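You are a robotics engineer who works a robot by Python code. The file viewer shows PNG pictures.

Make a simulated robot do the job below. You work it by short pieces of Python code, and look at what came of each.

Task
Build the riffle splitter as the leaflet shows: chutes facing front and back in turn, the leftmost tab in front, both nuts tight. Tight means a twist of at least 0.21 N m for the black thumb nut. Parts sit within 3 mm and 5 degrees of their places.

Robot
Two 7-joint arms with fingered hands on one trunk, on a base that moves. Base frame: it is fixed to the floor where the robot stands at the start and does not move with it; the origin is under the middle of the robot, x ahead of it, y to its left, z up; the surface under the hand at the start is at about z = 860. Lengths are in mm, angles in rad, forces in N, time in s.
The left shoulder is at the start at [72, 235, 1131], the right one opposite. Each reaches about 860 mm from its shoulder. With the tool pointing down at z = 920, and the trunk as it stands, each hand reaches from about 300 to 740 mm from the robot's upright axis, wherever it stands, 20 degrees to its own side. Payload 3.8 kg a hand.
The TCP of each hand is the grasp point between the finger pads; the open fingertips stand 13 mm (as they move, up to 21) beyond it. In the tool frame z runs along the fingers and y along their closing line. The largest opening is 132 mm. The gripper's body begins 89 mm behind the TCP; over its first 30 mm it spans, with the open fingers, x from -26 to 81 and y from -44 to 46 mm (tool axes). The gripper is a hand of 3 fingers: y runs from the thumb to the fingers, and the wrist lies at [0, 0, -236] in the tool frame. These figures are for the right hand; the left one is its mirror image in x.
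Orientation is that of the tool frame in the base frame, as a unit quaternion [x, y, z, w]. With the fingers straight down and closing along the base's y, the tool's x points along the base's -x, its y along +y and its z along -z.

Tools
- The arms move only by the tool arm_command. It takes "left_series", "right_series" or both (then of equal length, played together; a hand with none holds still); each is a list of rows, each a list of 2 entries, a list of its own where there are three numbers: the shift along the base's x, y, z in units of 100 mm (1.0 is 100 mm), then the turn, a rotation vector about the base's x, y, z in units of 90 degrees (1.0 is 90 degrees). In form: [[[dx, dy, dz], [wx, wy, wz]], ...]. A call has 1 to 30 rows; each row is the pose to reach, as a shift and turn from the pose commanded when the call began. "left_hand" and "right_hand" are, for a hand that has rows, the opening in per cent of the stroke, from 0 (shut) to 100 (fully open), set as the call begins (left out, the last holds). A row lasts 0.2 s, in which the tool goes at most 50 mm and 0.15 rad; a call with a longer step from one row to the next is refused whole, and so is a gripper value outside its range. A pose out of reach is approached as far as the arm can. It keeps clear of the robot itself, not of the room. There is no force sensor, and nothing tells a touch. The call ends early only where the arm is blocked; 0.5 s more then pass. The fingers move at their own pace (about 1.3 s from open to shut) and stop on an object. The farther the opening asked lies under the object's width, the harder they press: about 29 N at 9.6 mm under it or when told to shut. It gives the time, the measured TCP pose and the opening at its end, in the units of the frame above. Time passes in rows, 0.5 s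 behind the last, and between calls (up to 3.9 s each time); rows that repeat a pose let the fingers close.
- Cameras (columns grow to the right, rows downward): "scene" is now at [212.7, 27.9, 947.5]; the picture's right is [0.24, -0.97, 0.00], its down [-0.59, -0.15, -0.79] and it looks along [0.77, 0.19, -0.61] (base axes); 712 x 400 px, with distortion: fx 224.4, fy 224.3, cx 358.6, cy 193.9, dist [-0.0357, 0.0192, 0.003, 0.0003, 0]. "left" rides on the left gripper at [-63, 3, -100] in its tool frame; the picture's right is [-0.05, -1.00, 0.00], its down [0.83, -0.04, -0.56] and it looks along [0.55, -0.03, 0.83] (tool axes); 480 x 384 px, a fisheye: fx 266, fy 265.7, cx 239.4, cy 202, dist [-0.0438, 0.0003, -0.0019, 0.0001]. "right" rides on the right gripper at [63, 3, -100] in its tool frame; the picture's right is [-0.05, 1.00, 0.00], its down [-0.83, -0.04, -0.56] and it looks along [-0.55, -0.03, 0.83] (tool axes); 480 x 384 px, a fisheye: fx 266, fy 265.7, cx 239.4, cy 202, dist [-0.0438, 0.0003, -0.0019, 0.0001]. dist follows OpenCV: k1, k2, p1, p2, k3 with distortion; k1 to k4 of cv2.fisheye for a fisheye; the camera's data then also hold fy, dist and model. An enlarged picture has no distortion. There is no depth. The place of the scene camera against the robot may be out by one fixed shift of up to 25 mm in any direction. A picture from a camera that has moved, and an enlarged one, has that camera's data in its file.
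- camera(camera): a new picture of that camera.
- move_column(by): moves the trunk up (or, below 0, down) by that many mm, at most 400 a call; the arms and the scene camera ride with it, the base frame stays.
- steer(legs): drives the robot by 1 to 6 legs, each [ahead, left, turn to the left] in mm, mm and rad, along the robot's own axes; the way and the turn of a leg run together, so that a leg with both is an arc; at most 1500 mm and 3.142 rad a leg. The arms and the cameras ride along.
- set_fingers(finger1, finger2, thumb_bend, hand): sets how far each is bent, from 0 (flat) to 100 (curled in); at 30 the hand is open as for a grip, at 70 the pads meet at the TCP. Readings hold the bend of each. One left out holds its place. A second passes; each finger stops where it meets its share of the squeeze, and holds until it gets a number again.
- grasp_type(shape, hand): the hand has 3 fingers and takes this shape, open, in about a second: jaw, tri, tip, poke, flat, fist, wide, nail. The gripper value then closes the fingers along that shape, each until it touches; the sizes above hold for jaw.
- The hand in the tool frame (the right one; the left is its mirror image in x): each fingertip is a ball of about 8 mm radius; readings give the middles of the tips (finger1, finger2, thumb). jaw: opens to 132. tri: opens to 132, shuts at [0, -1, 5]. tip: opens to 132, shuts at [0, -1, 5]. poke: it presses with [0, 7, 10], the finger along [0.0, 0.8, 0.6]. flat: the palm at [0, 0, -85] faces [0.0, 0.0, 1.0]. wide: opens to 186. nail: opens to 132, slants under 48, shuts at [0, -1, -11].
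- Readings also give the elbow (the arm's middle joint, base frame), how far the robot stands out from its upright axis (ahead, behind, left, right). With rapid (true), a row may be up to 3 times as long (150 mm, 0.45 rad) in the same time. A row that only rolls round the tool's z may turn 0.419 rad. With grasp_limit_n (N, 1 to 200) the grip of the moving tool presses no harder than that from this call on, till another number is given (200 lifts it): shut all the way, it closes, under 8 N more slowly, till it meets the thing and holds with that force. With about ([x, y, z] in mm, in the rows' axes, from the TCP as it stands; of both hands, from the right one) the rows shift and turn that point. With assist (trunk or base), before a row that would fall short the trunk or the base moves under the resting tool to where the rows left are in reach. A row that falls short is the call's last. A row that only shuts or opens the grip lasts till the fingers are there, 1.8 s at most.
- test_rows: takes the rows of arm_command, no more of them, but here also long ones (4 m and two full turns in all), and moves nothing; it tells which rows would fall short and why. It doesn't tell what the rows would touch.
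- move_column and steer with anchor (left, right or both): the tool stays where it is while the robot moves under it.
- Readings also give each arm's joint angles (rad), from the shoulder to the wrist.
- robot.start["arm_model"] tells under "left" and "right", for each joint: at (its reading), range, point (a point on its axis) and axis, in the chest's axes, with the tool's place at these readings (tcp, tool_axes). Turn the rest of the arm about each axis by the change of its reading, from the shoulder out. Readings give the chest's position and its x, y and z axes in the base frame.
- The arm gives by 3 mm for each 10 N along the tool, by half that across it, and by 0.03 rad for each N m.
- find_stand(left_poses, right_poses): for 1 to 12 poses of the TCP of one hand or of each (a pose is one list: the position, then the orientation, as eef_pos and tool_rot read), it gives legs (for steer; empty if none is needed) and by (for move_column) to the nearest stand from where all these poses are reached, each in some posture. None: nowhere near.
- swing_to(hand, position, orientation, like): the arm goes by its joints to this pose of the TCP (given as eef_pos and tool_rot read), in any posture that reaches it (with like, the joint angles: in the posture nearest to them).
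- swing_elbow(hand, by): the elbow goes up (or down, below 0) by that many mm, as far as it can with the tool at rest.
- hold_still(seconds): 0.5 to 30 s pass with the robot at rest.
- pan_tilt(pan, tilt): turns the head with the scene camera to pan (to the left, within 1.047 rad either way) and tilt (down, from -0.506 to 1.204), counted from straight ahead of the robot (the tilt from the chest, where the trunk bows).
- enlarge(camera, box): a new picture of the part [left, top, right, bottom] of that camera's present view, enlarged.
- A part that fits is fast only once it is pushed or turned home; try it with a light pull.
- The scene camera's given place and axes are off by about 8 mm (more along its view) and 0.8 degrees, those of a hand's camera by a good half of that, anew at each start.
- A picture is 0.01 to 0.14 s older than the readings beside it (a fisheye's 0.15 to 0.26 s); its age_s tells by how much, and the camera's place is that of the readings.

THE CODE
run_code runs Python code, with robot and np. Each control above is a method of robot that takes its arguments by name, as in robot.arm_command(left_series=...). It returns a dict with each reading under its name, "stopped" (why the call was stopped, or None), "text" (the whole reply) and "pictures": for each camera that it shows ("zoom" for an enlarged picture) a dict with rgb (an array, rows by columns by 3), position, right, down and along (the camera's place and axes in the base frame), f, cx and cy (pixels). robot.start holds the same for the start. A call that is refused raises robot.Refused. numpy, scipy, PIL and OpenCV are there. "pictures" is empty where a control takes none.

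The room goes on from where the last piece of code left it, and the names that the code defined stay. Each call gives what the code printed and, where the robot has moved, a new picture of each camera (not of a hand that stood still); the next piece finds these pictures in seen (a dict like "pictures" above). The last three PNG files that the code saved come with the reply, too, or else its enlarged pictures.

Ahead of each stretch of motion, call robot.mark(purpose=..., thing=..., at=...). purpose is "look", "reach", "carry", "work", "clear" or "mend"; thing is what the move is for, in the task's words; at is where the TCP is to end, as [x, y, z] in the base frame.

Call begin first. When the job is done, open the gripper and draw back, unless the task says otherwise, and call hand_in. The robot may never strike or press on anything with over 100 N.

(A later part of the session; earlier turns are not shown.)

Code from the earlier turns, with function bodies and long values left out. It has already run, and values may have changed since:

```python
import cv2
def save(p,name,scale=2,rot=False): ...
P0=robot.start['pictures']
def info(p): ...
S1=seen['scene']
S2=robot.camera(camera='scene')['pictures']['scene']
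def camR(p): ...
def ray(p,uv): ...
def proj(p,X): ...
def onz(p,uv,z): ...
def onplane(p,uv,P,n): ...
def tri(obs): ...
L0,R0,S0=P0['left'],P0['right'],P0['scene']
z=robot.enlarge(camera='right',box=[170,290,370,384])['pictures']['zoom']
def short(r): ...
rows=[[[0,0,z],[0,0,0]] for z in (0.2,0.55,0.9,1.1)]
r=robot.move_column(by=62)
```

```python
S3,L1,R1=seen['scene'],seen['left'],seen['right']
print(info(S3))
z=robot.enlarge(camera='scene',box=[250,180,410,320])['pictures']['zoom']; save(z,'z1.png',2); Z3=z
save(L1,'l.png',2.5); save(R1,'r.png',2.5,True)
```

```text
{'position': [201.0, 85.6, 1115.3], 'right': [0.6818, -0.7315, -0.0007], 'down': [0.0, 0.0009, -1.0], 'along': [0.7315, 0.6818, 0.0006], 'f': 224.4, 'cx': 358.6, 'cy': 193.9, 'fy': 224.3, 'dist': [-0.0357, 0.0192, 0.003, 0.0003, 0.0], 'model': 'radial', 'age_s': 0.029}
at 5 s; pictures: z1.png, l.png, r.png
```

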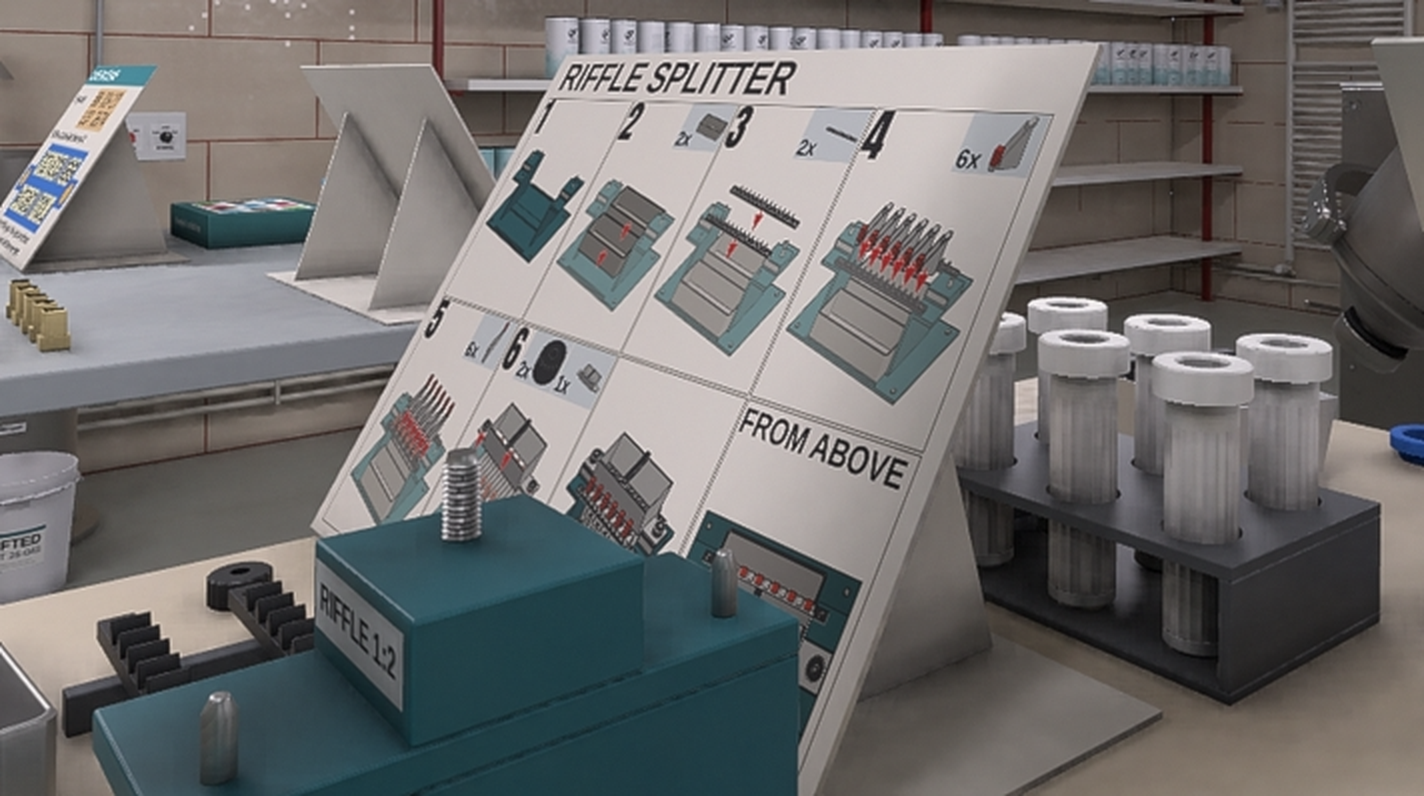

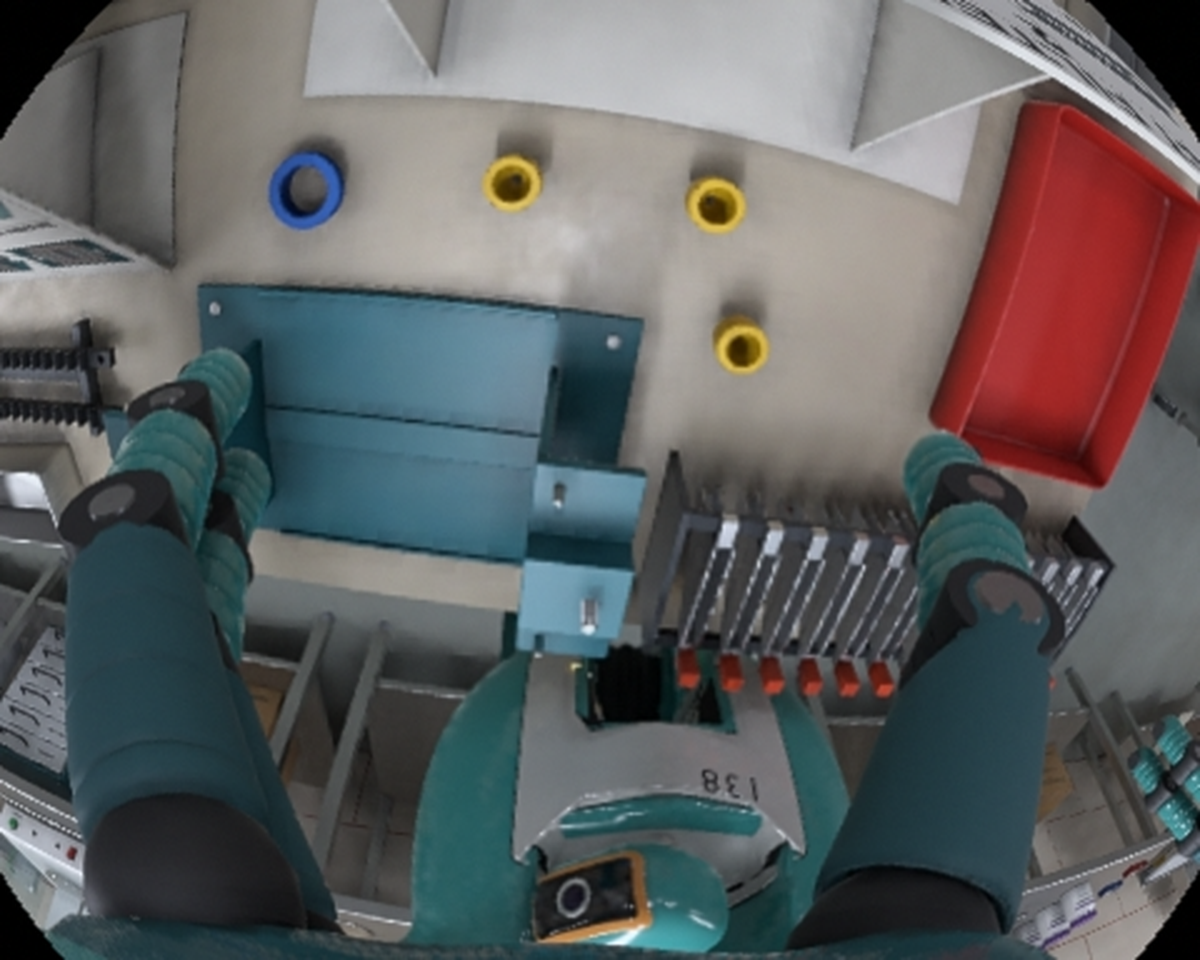

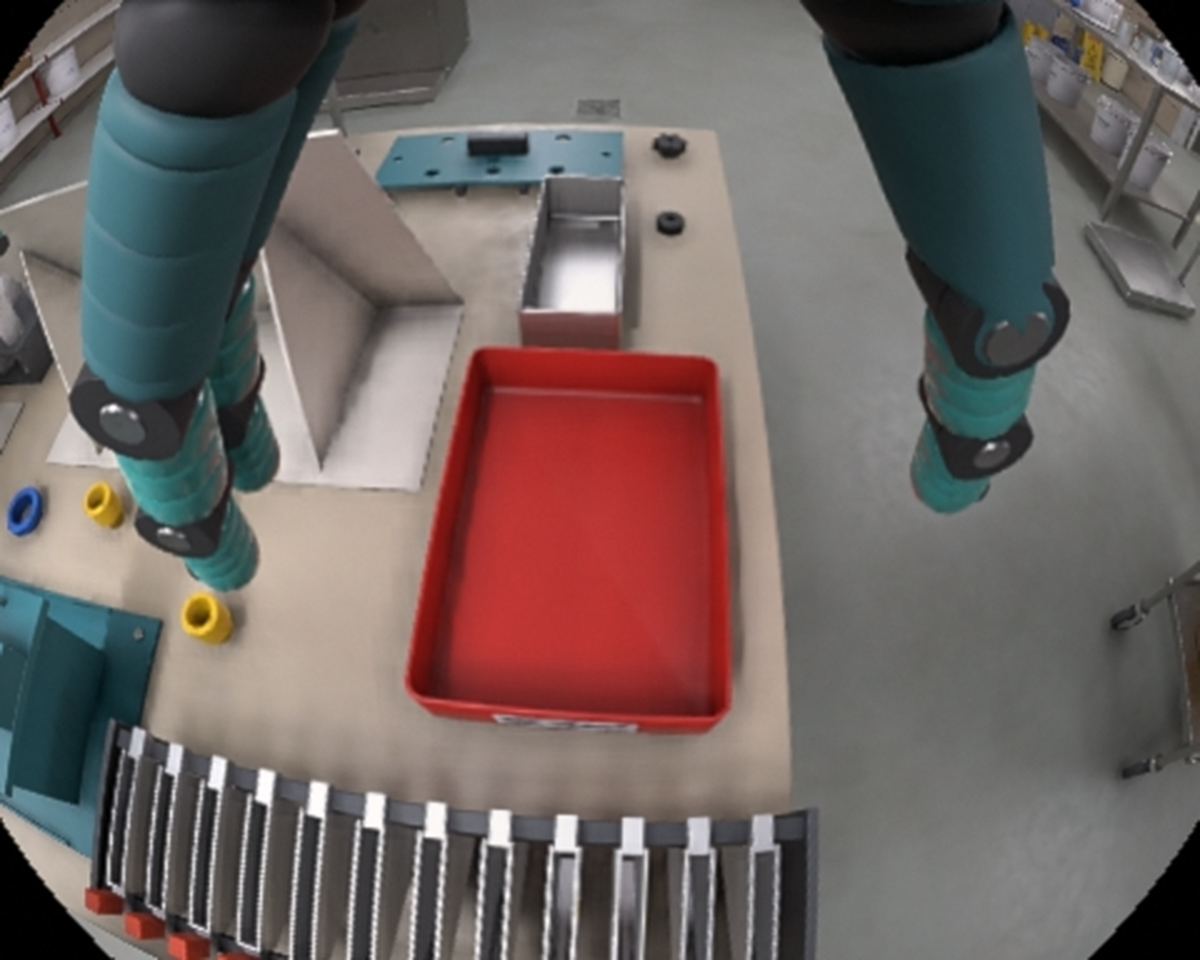

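```python
for uv in [(131,247),(153,250),(100,261),(160,275),(205,246),(428,268),(445,280),(340,288)]: print(uv,onz(L1,uv,0))
z=robot.enlarge(camera='left',box=[0,200,240,384])['pictures']['zoom']; save(z,'z1.png',2)
z=robot.enlarge(camera='left',box=[0,100,110,230])['pictures']['zoom']; save(z,'z2.png',2)
z=robot.enlarge(camera='scene',box=[120,250,290,370])['pictures']['zoom']; save(z,'z3.png',2)
```

```text
(131, 247) [-736.1  763.8    0. ]
(153, 250) [-745.6  597.7    0. ]
(100, 261) [-933.3 1089.9    0. ]
(160, 275) [-1014.3   588.9     0. ]
(205, 246) [-673.   229.3    0. ]
(428, 268) [ -970.6 -1795.9     0. ]
(445, 280) [-1224.5 -2281.6     0. ]
(340, 288) [-1133.   -859.8     0. ]
at 5 s; pictures: z1.png, z2.png, z3.png
```

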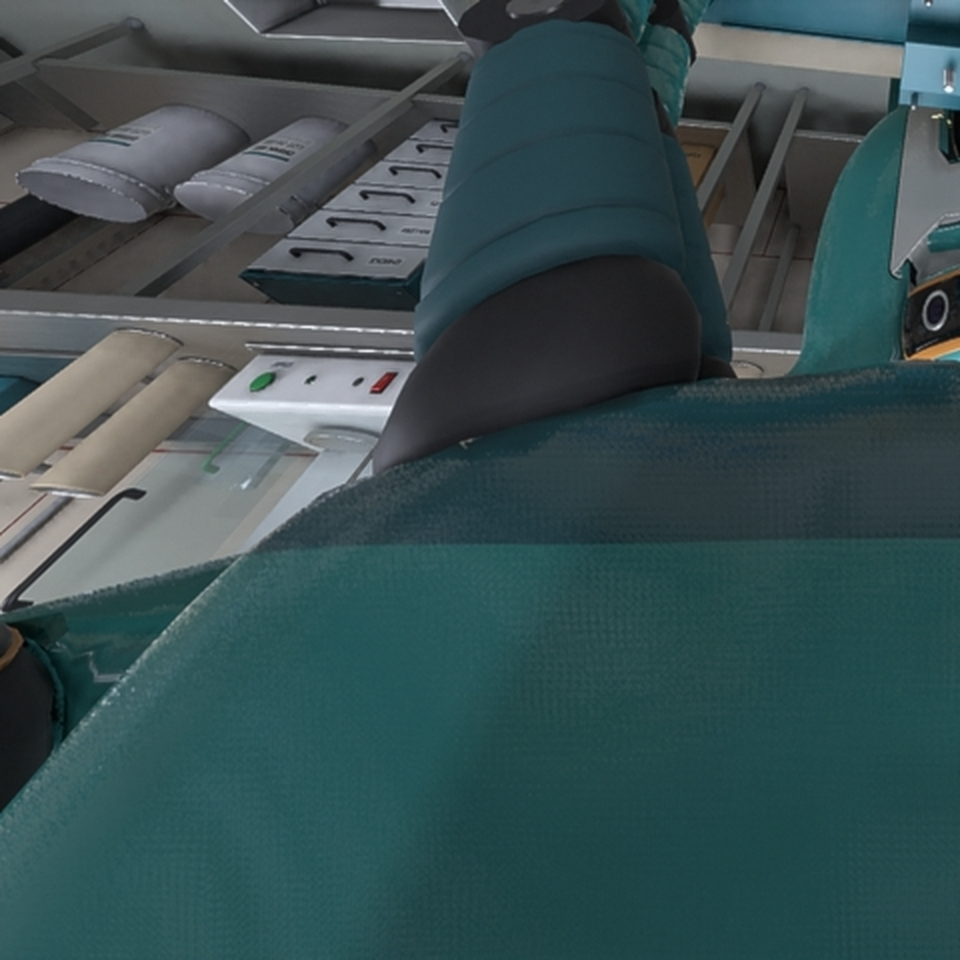

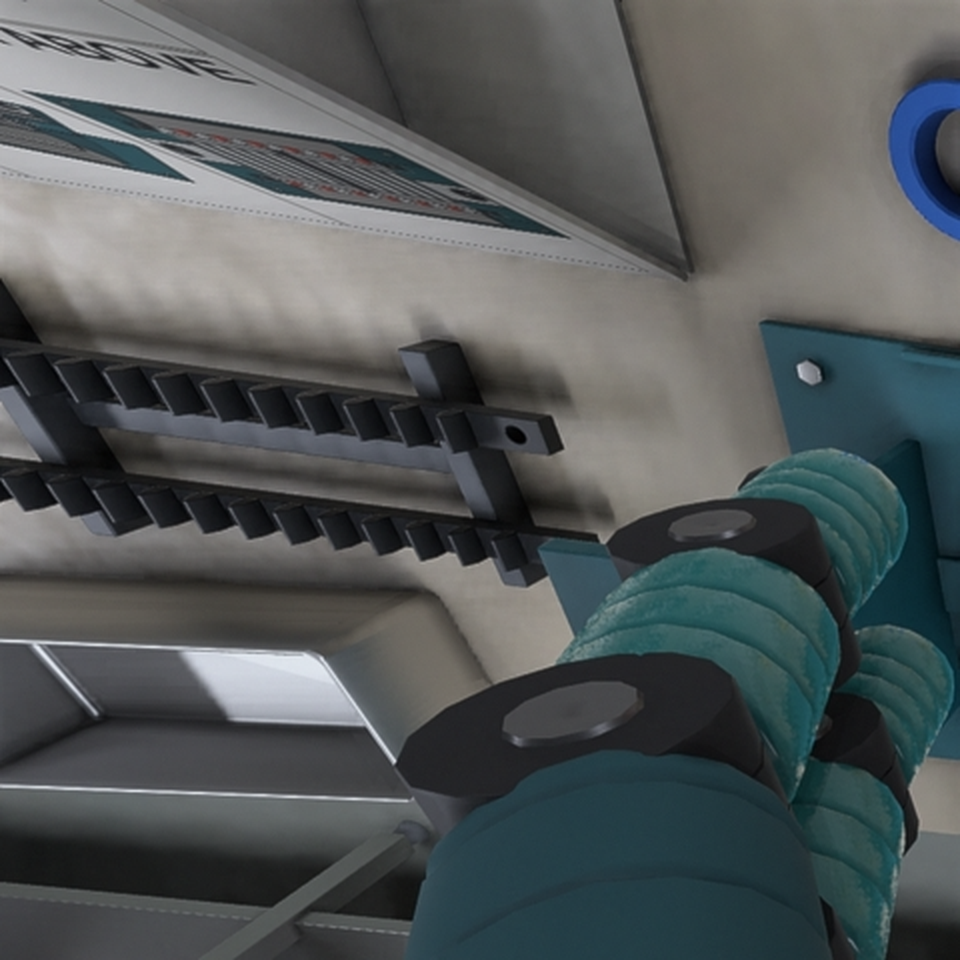

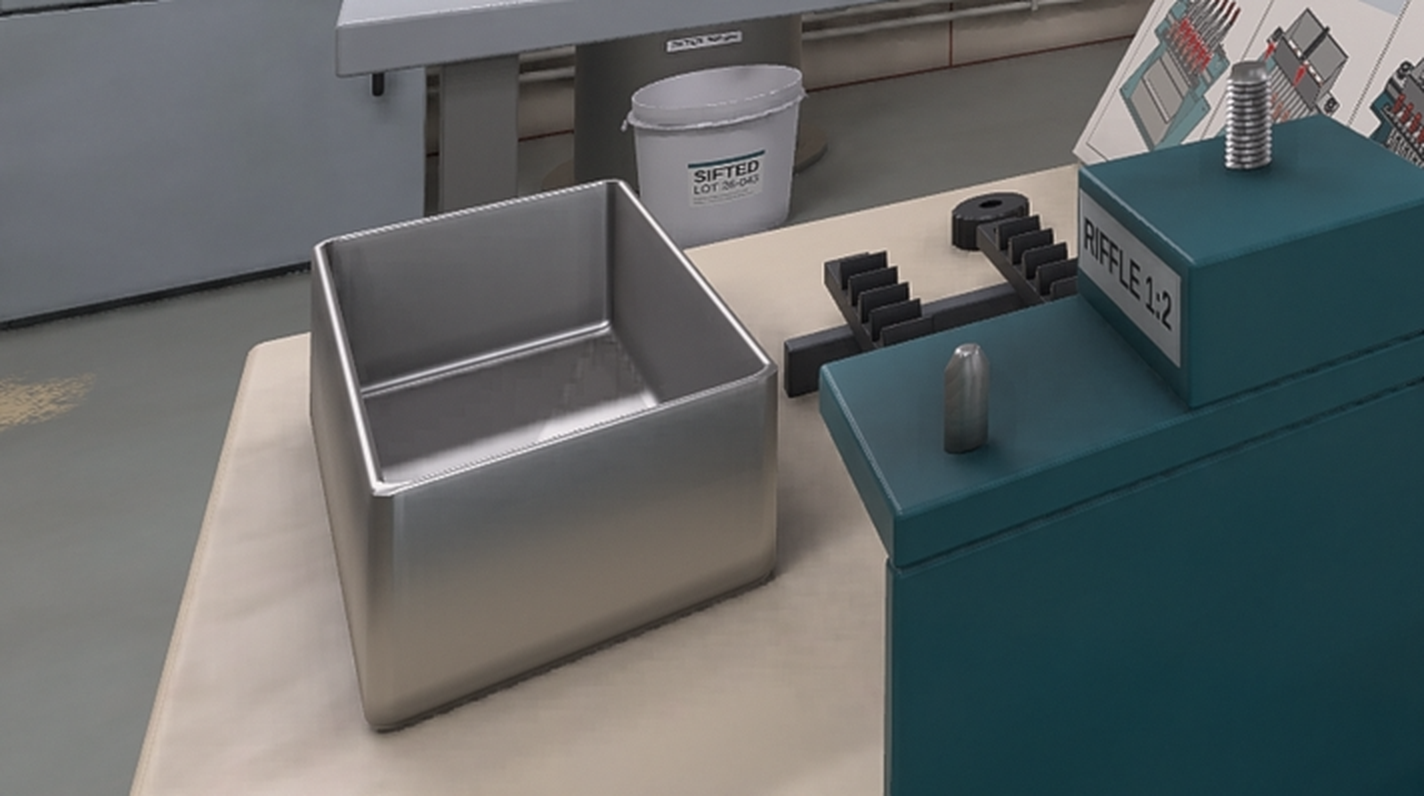

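```python
robot.mark(purpose="look", thing="leaflet, pan and combs", at=[290,480,1155])
r=robot.steer(legs=[[-180,420,0]]); short(r)
r=robot.pan_tilt(pan=0.1,tilt=0.4); short(r)
S4=robot.camera(camera='scene')['pictures']['scene']; print(info(S4)); save(S4,'s.png',2)
```

```text
time_s: 10.0; left_eef_pos: [292.7, 487.6, 1158.8]; left_tool_rot: [0.003, 1.0, 0.0, 0.001]; left_opening: 132.2; right_eef_pos: [151.9, 133.2, 1159.0]; right_tool_rot: [0.003, 1.0, -0.001, 0.0]; right_opening: 131.9; robot x, y, heading: [-175.3, 423.9, -0.005]; trunk travel left (down, up): [-481.0, 1.0]; head pan, tilt: [0.75, -0.002]; stopped: None
[] {}
time_s: 11.4; left_eef_pos: [293.0, 487.7, 1158.5]; left_tool_rot: [0.003, 1.0, 0.0, 0.001]; left_opening: 132.2; right_eef_pos: [152.1, 133.4, 1158.9]; right_tool_rot: [0.003, 1.0, -0.001, 0.0]; right_opening: 131.9; robot x, y, heading: [-175.3, 424.1, -0.005]; trunk travel left (down, up): [-481.0, 1.0]; head pan, tilt: [0.101, 0.398]; stopped: None
[] {}
{'position': [55.4, 435.1, 1064.8], 'right': [0.0943, -0.9955, 0.0], 'down': [-0.386, -0.0365, -0.9218], 'along': [0.9177, 0.0869, -0.3877], 'f': 224.4, 'cx': 358.6, 'cy': 193.9, 'fy': 224.3, 'dist': [-0.0357, 0.0192, 0.003, 0.0003, 0.0], 'model': 'radial', 'age_s': 0.022}
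at 11 s; pictures: scene, right, left, s.png
```

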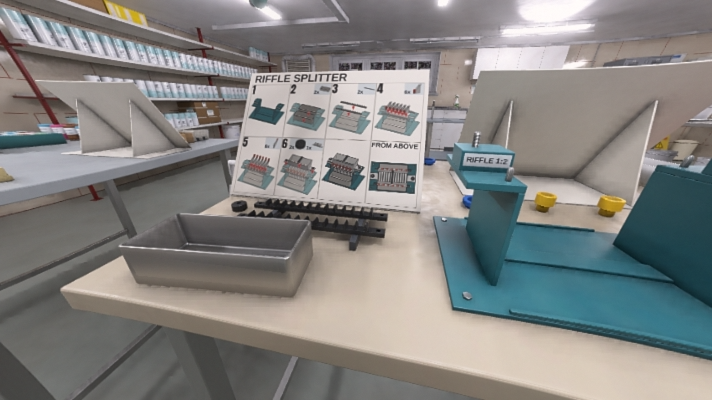

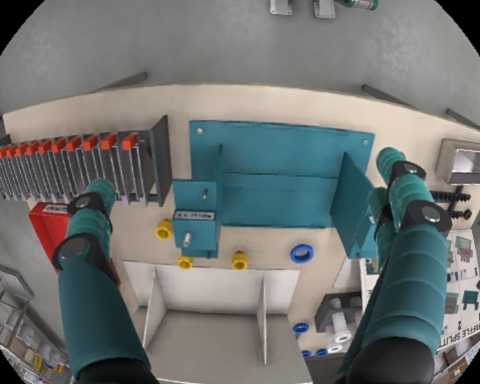

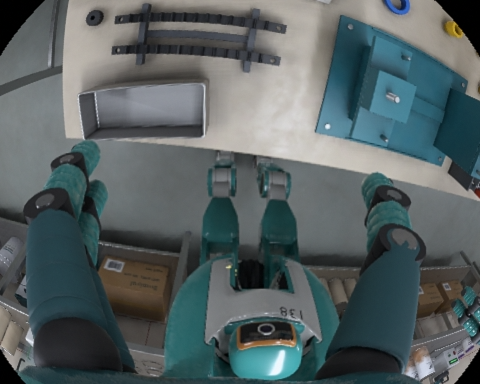

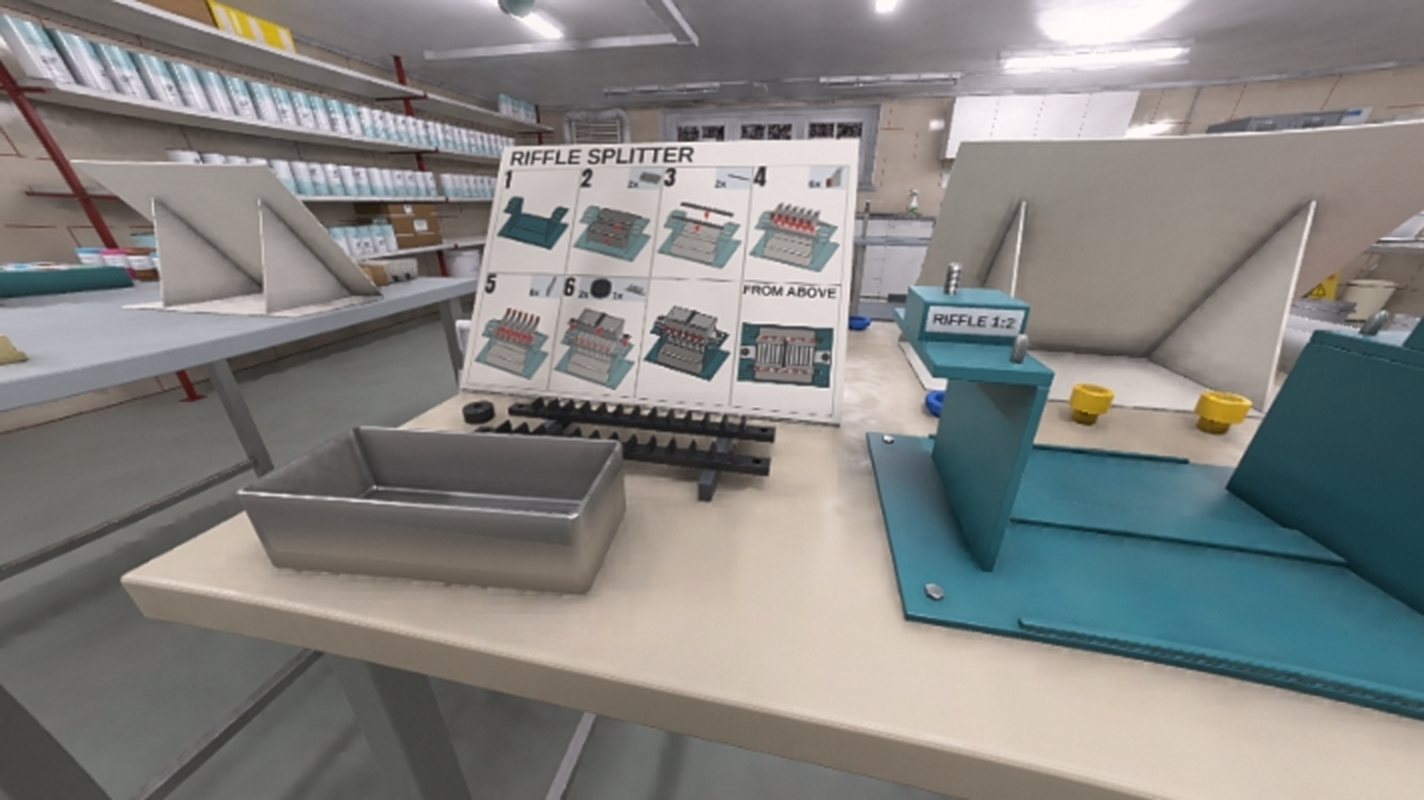

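```python
L2,R2=seen['left'],seen['right']
def zoom(cam,box,name,scale=2,rot=False):
    z=robot.enlarge(camera=cam,box=box)['pictures']['zoom']; save(z,name,scale,rot); return z
z=zoom('scene',[240,78,345,140],'z1.png')
z=zoom('scene',[320,78,430,140],'z2.png')
z=zoom('scene',[228,134,335,200],'z3.png')
```

```text
at 11 s; pictures: z1.png, z2.png, z3.png
```

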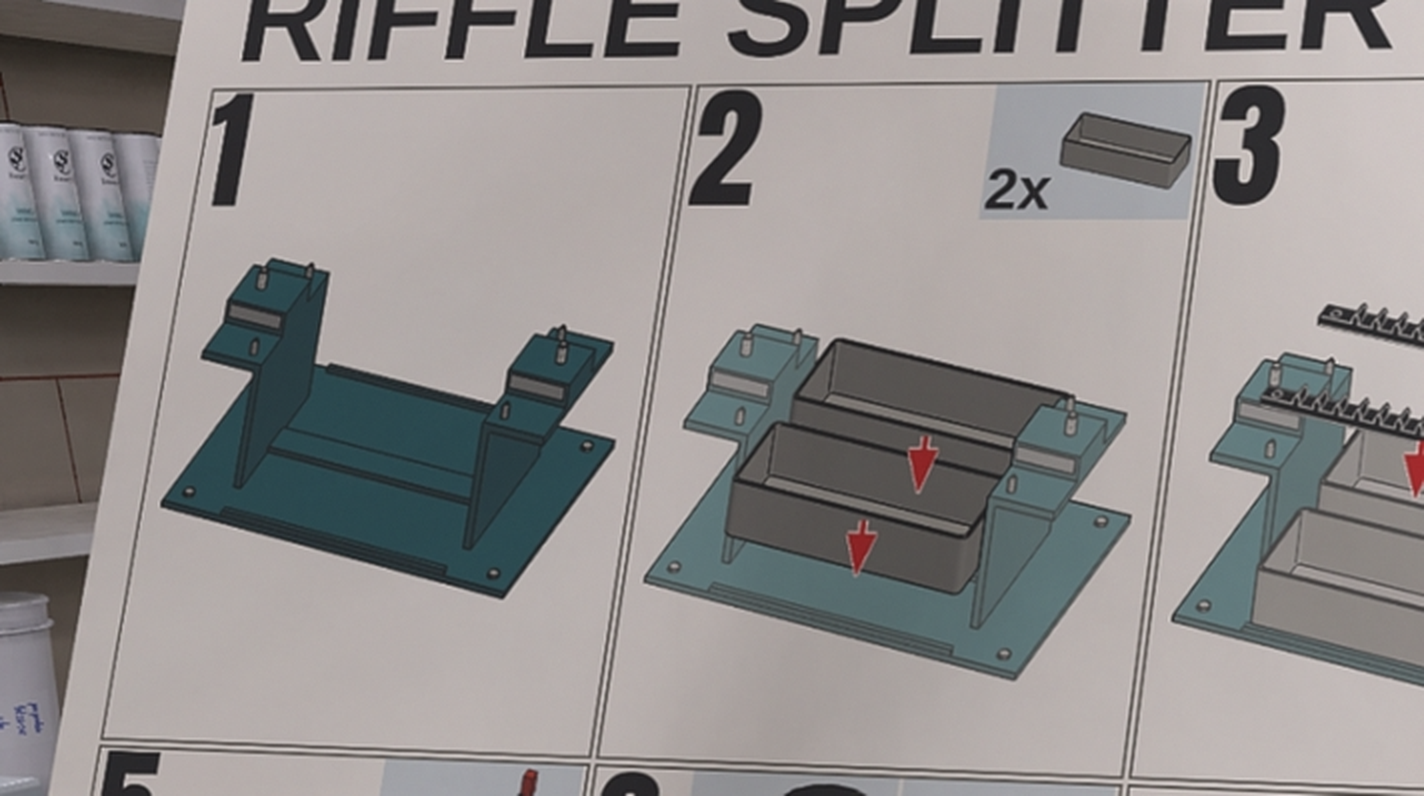

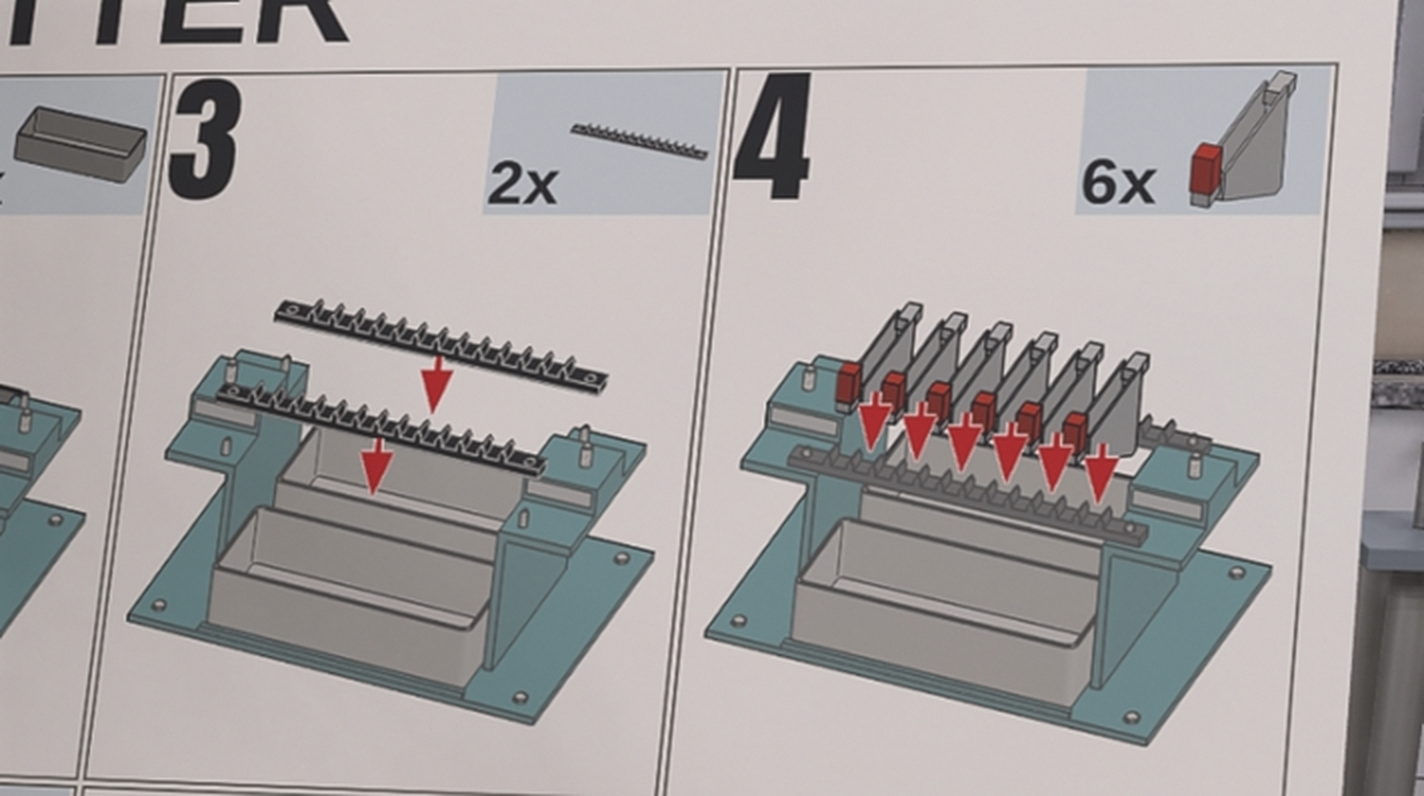

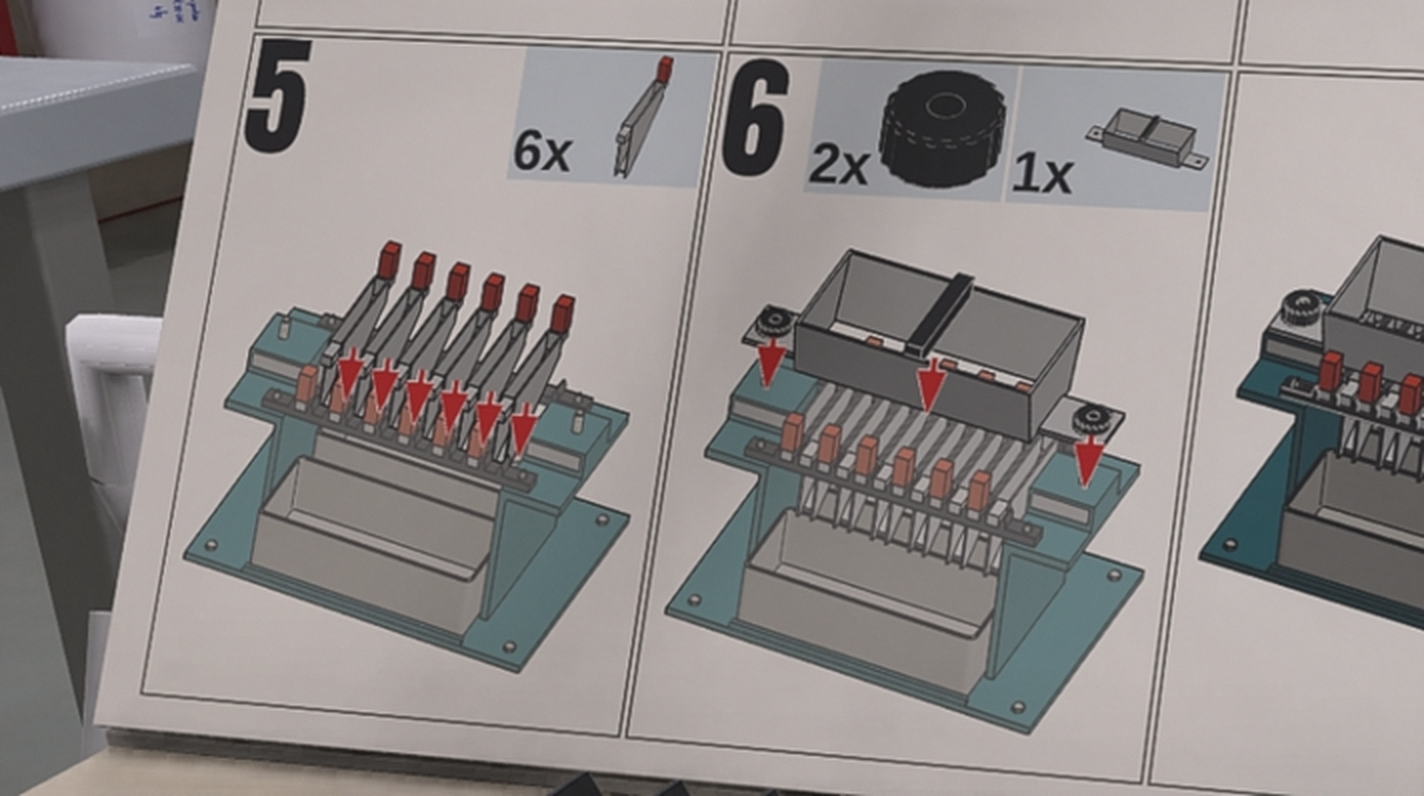

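```python
z=zoom('scene',[315,136,425,202],'z1.png')
z=zoom('scene',[360,155,425,198],'z2.png')
z=zoom('scene',[270,136,370,198],'z3.png')
```

```text
at 11 s; pictures: z1.png, z2.png, z3.png
```

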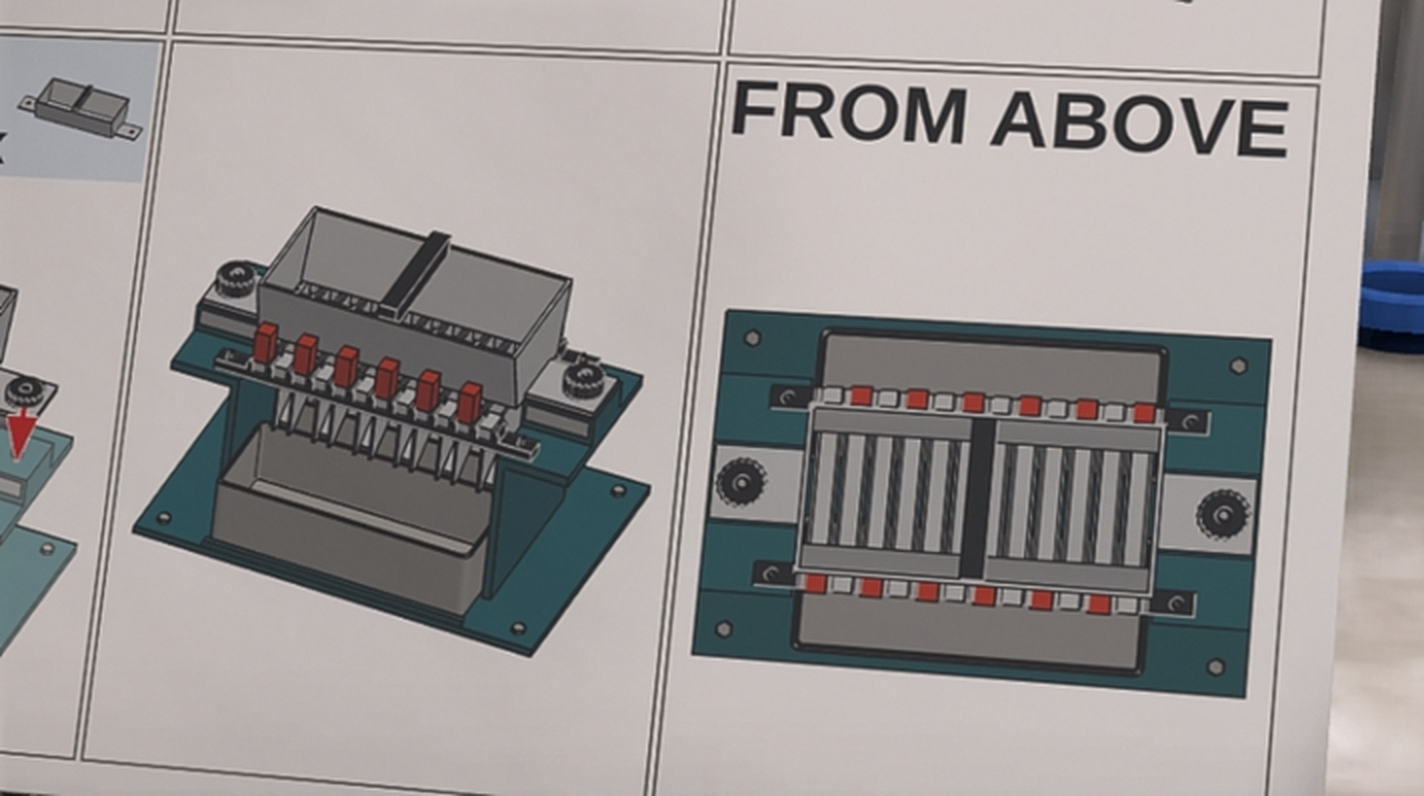

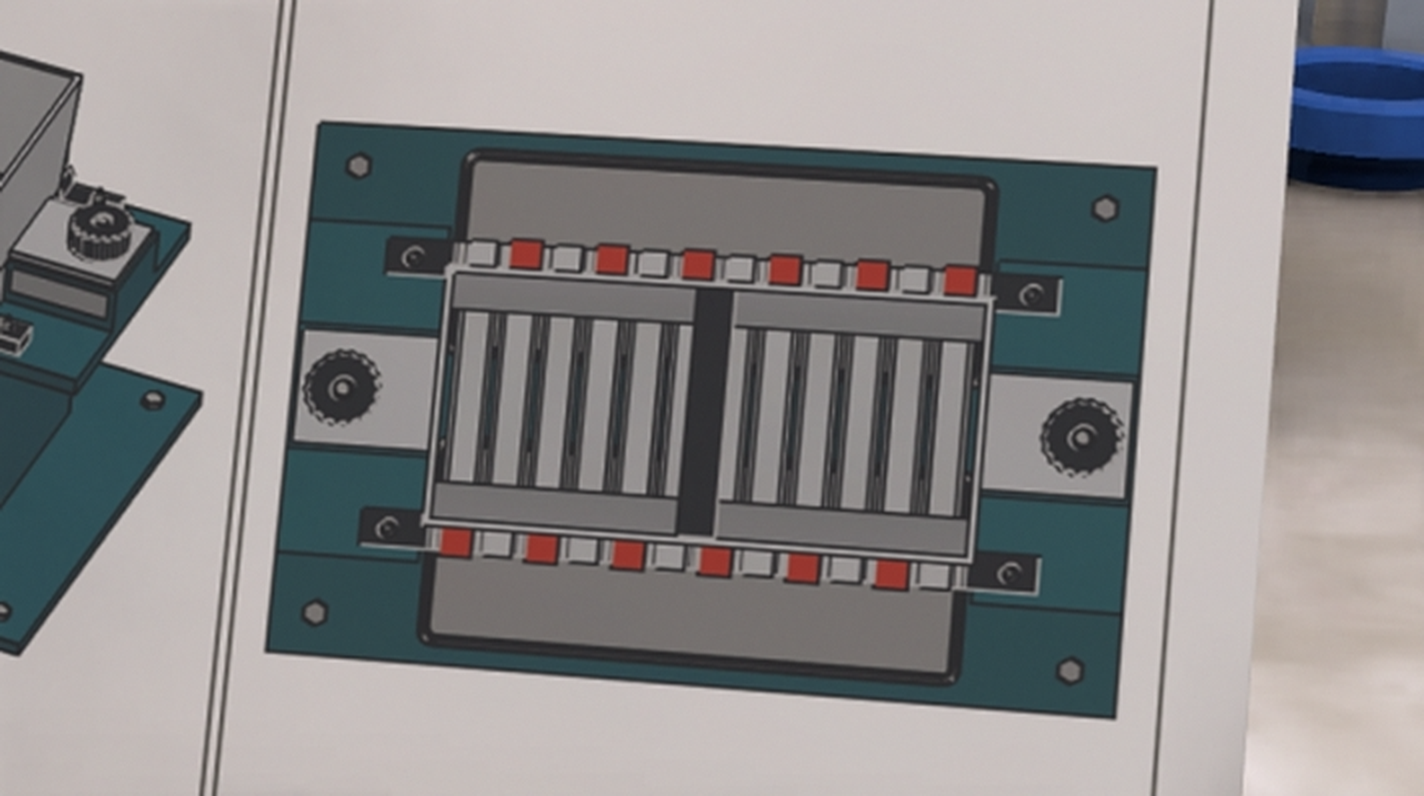

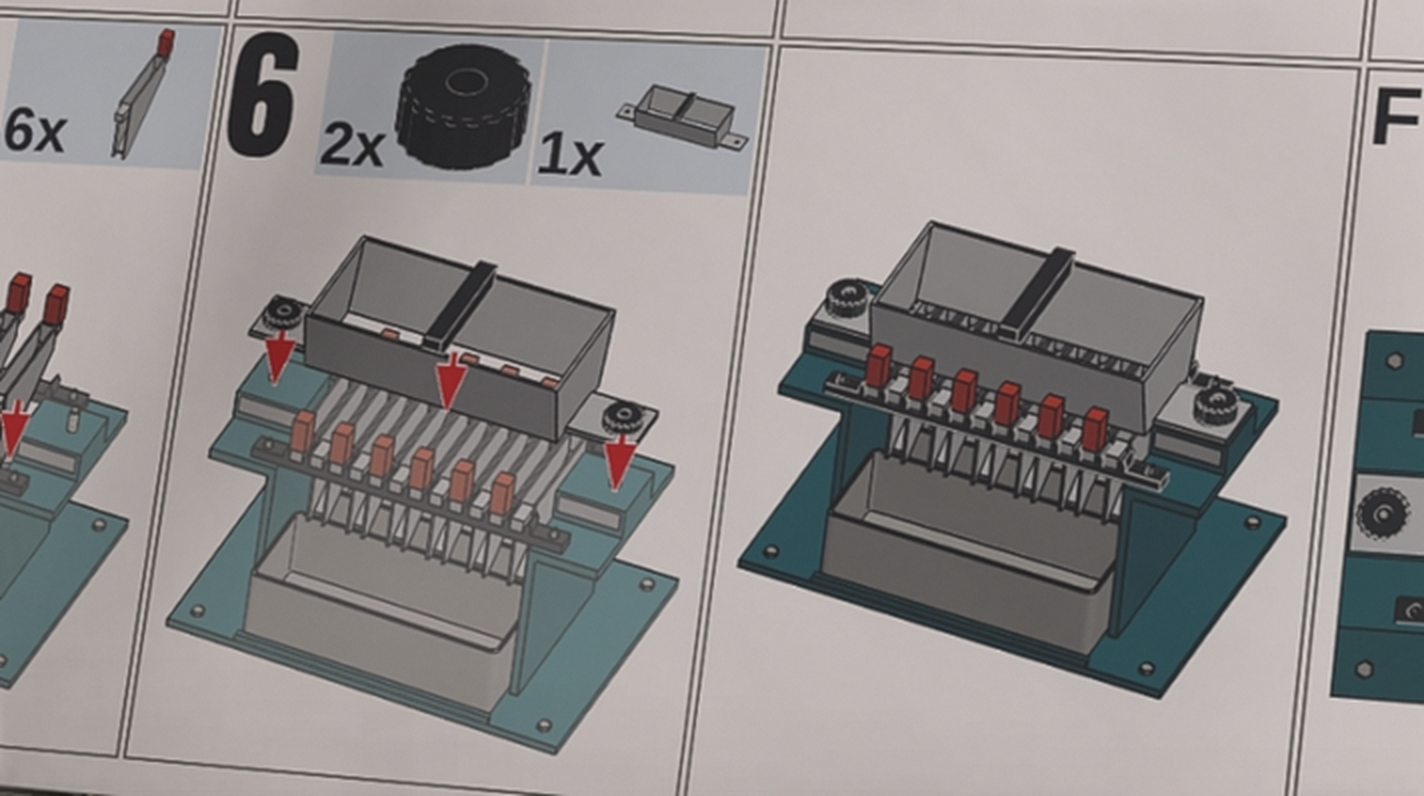

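```python
z=zoom('right',[270,250,400,384],'z1.png',2,True)
z=zoom('scene',[400,110,480,215],'z2.png',2)
z=zoom('right',[0,190,200,384],'z3.png',2,True)
```

```text
at 11 s; pictures: z1.png, z2.png, z3.png
```

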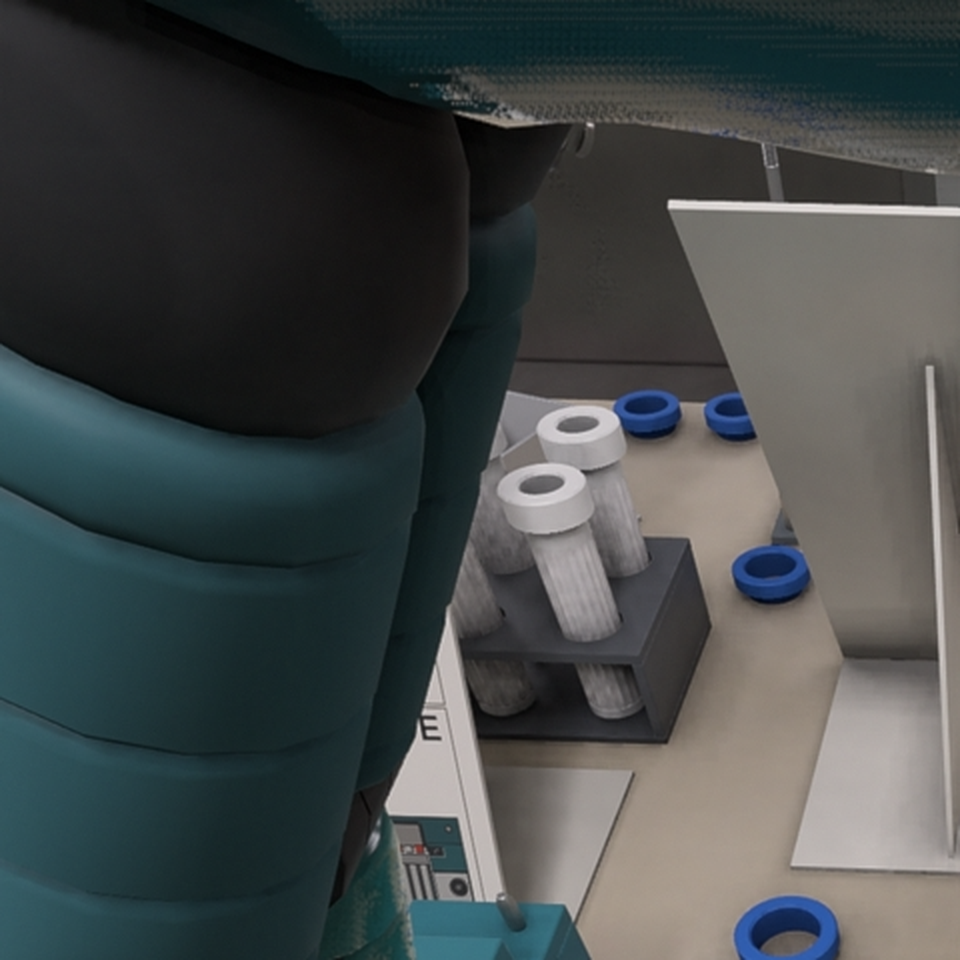

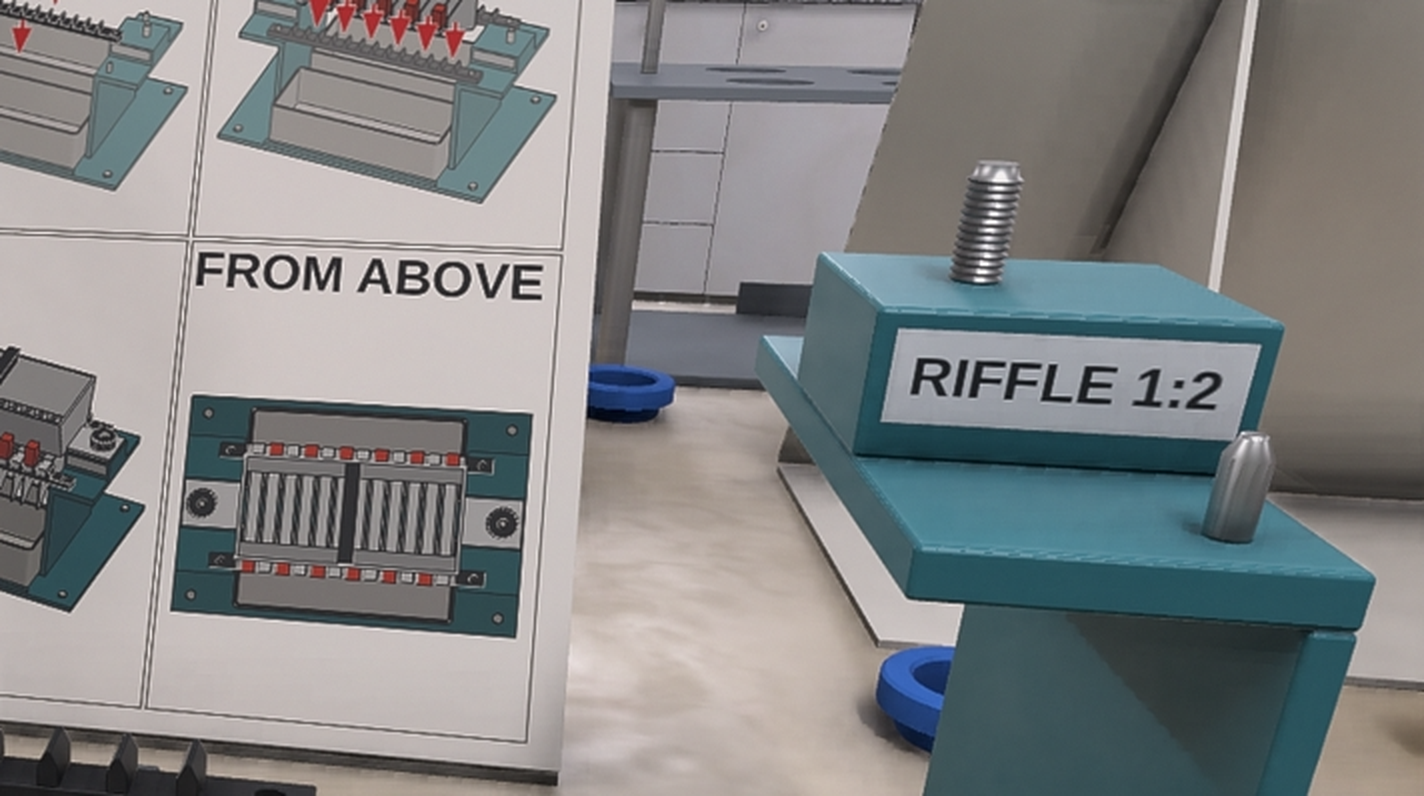

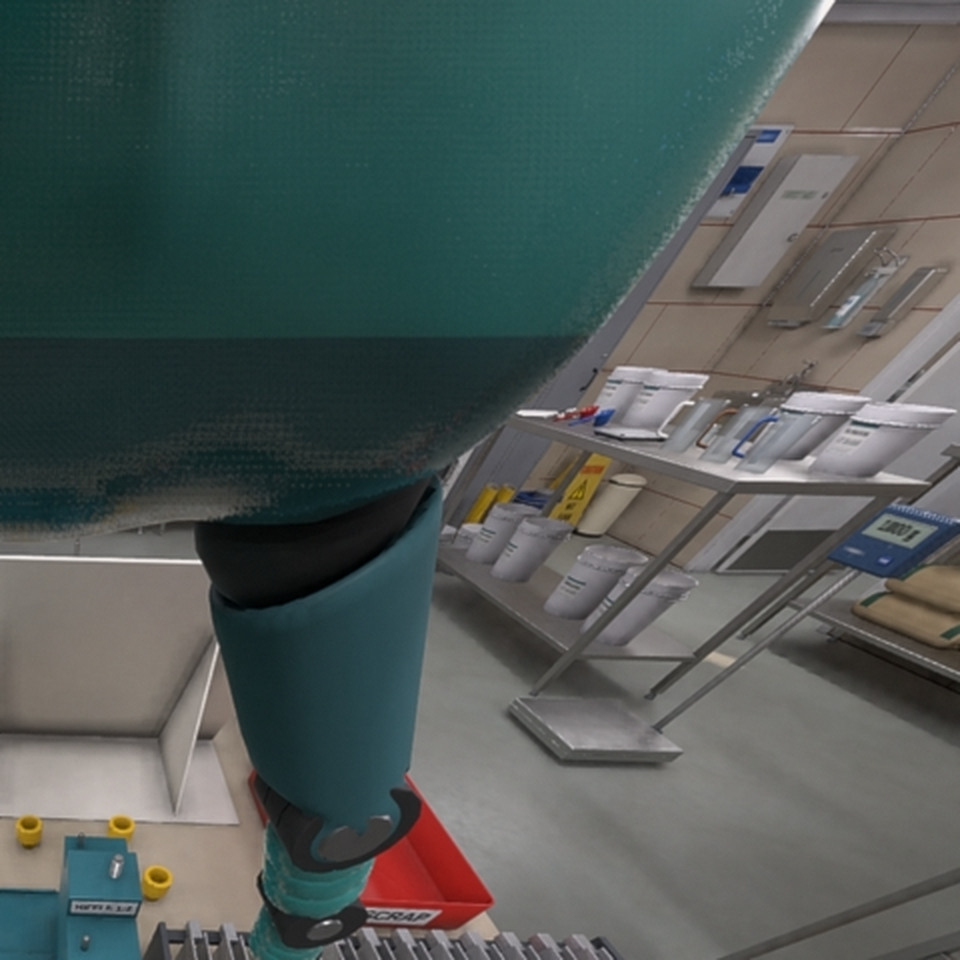

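```python
import time
t=time.time()
zL_pan=zoom('left',[70,50,220,160],'z1.png',2)
zL_fr=zoom('left',[305,5,475,175],'z2.png',2)
zR_fr=zoom('right',[165,105,385,275],'z3.png',2)
print(time.time()-t); print(info(zL_pan),info(zL_fr),info(zR_fr))
```

```text
4.979275465011597
{'position': [355.0, 490.9, 1259.6], 'right': [0.0481, -0.9989, 0.0002], 'down': [-0.8315, -0.0399, 0.5542], 'along': [-0.5535, -0.0269, -0.8324], 'f': 571.8, 'cx': 521.8, 'cy': 520.0, 'age_s': 0.166} {'position': [355.0, 490.9, 1259.6], 'right': [0.0481, -0.9989, 0.0002], 'down': [-0.8315, -0.0399, 0.5542], 'along': [-0.5535, -0.0269, -0.8324], 'f': 235.3, 'cx': -24.7, 'cy': 504.3, 'age_s': 0.166} {'position': [89.7, 136.9, 1260.2], 'right': [0.0565, 0.9984, -0.0015], 'down': [0.8308, -0.0461, 0.5546], 'along': [0.5537, -0.0327, -0.8321], 'f': 497.4, 'cx': 151.2, 'cy': 269.3, 'age_s': 0.219}
at 11 s; pictures: z1.png, z2.png, z3.png
```

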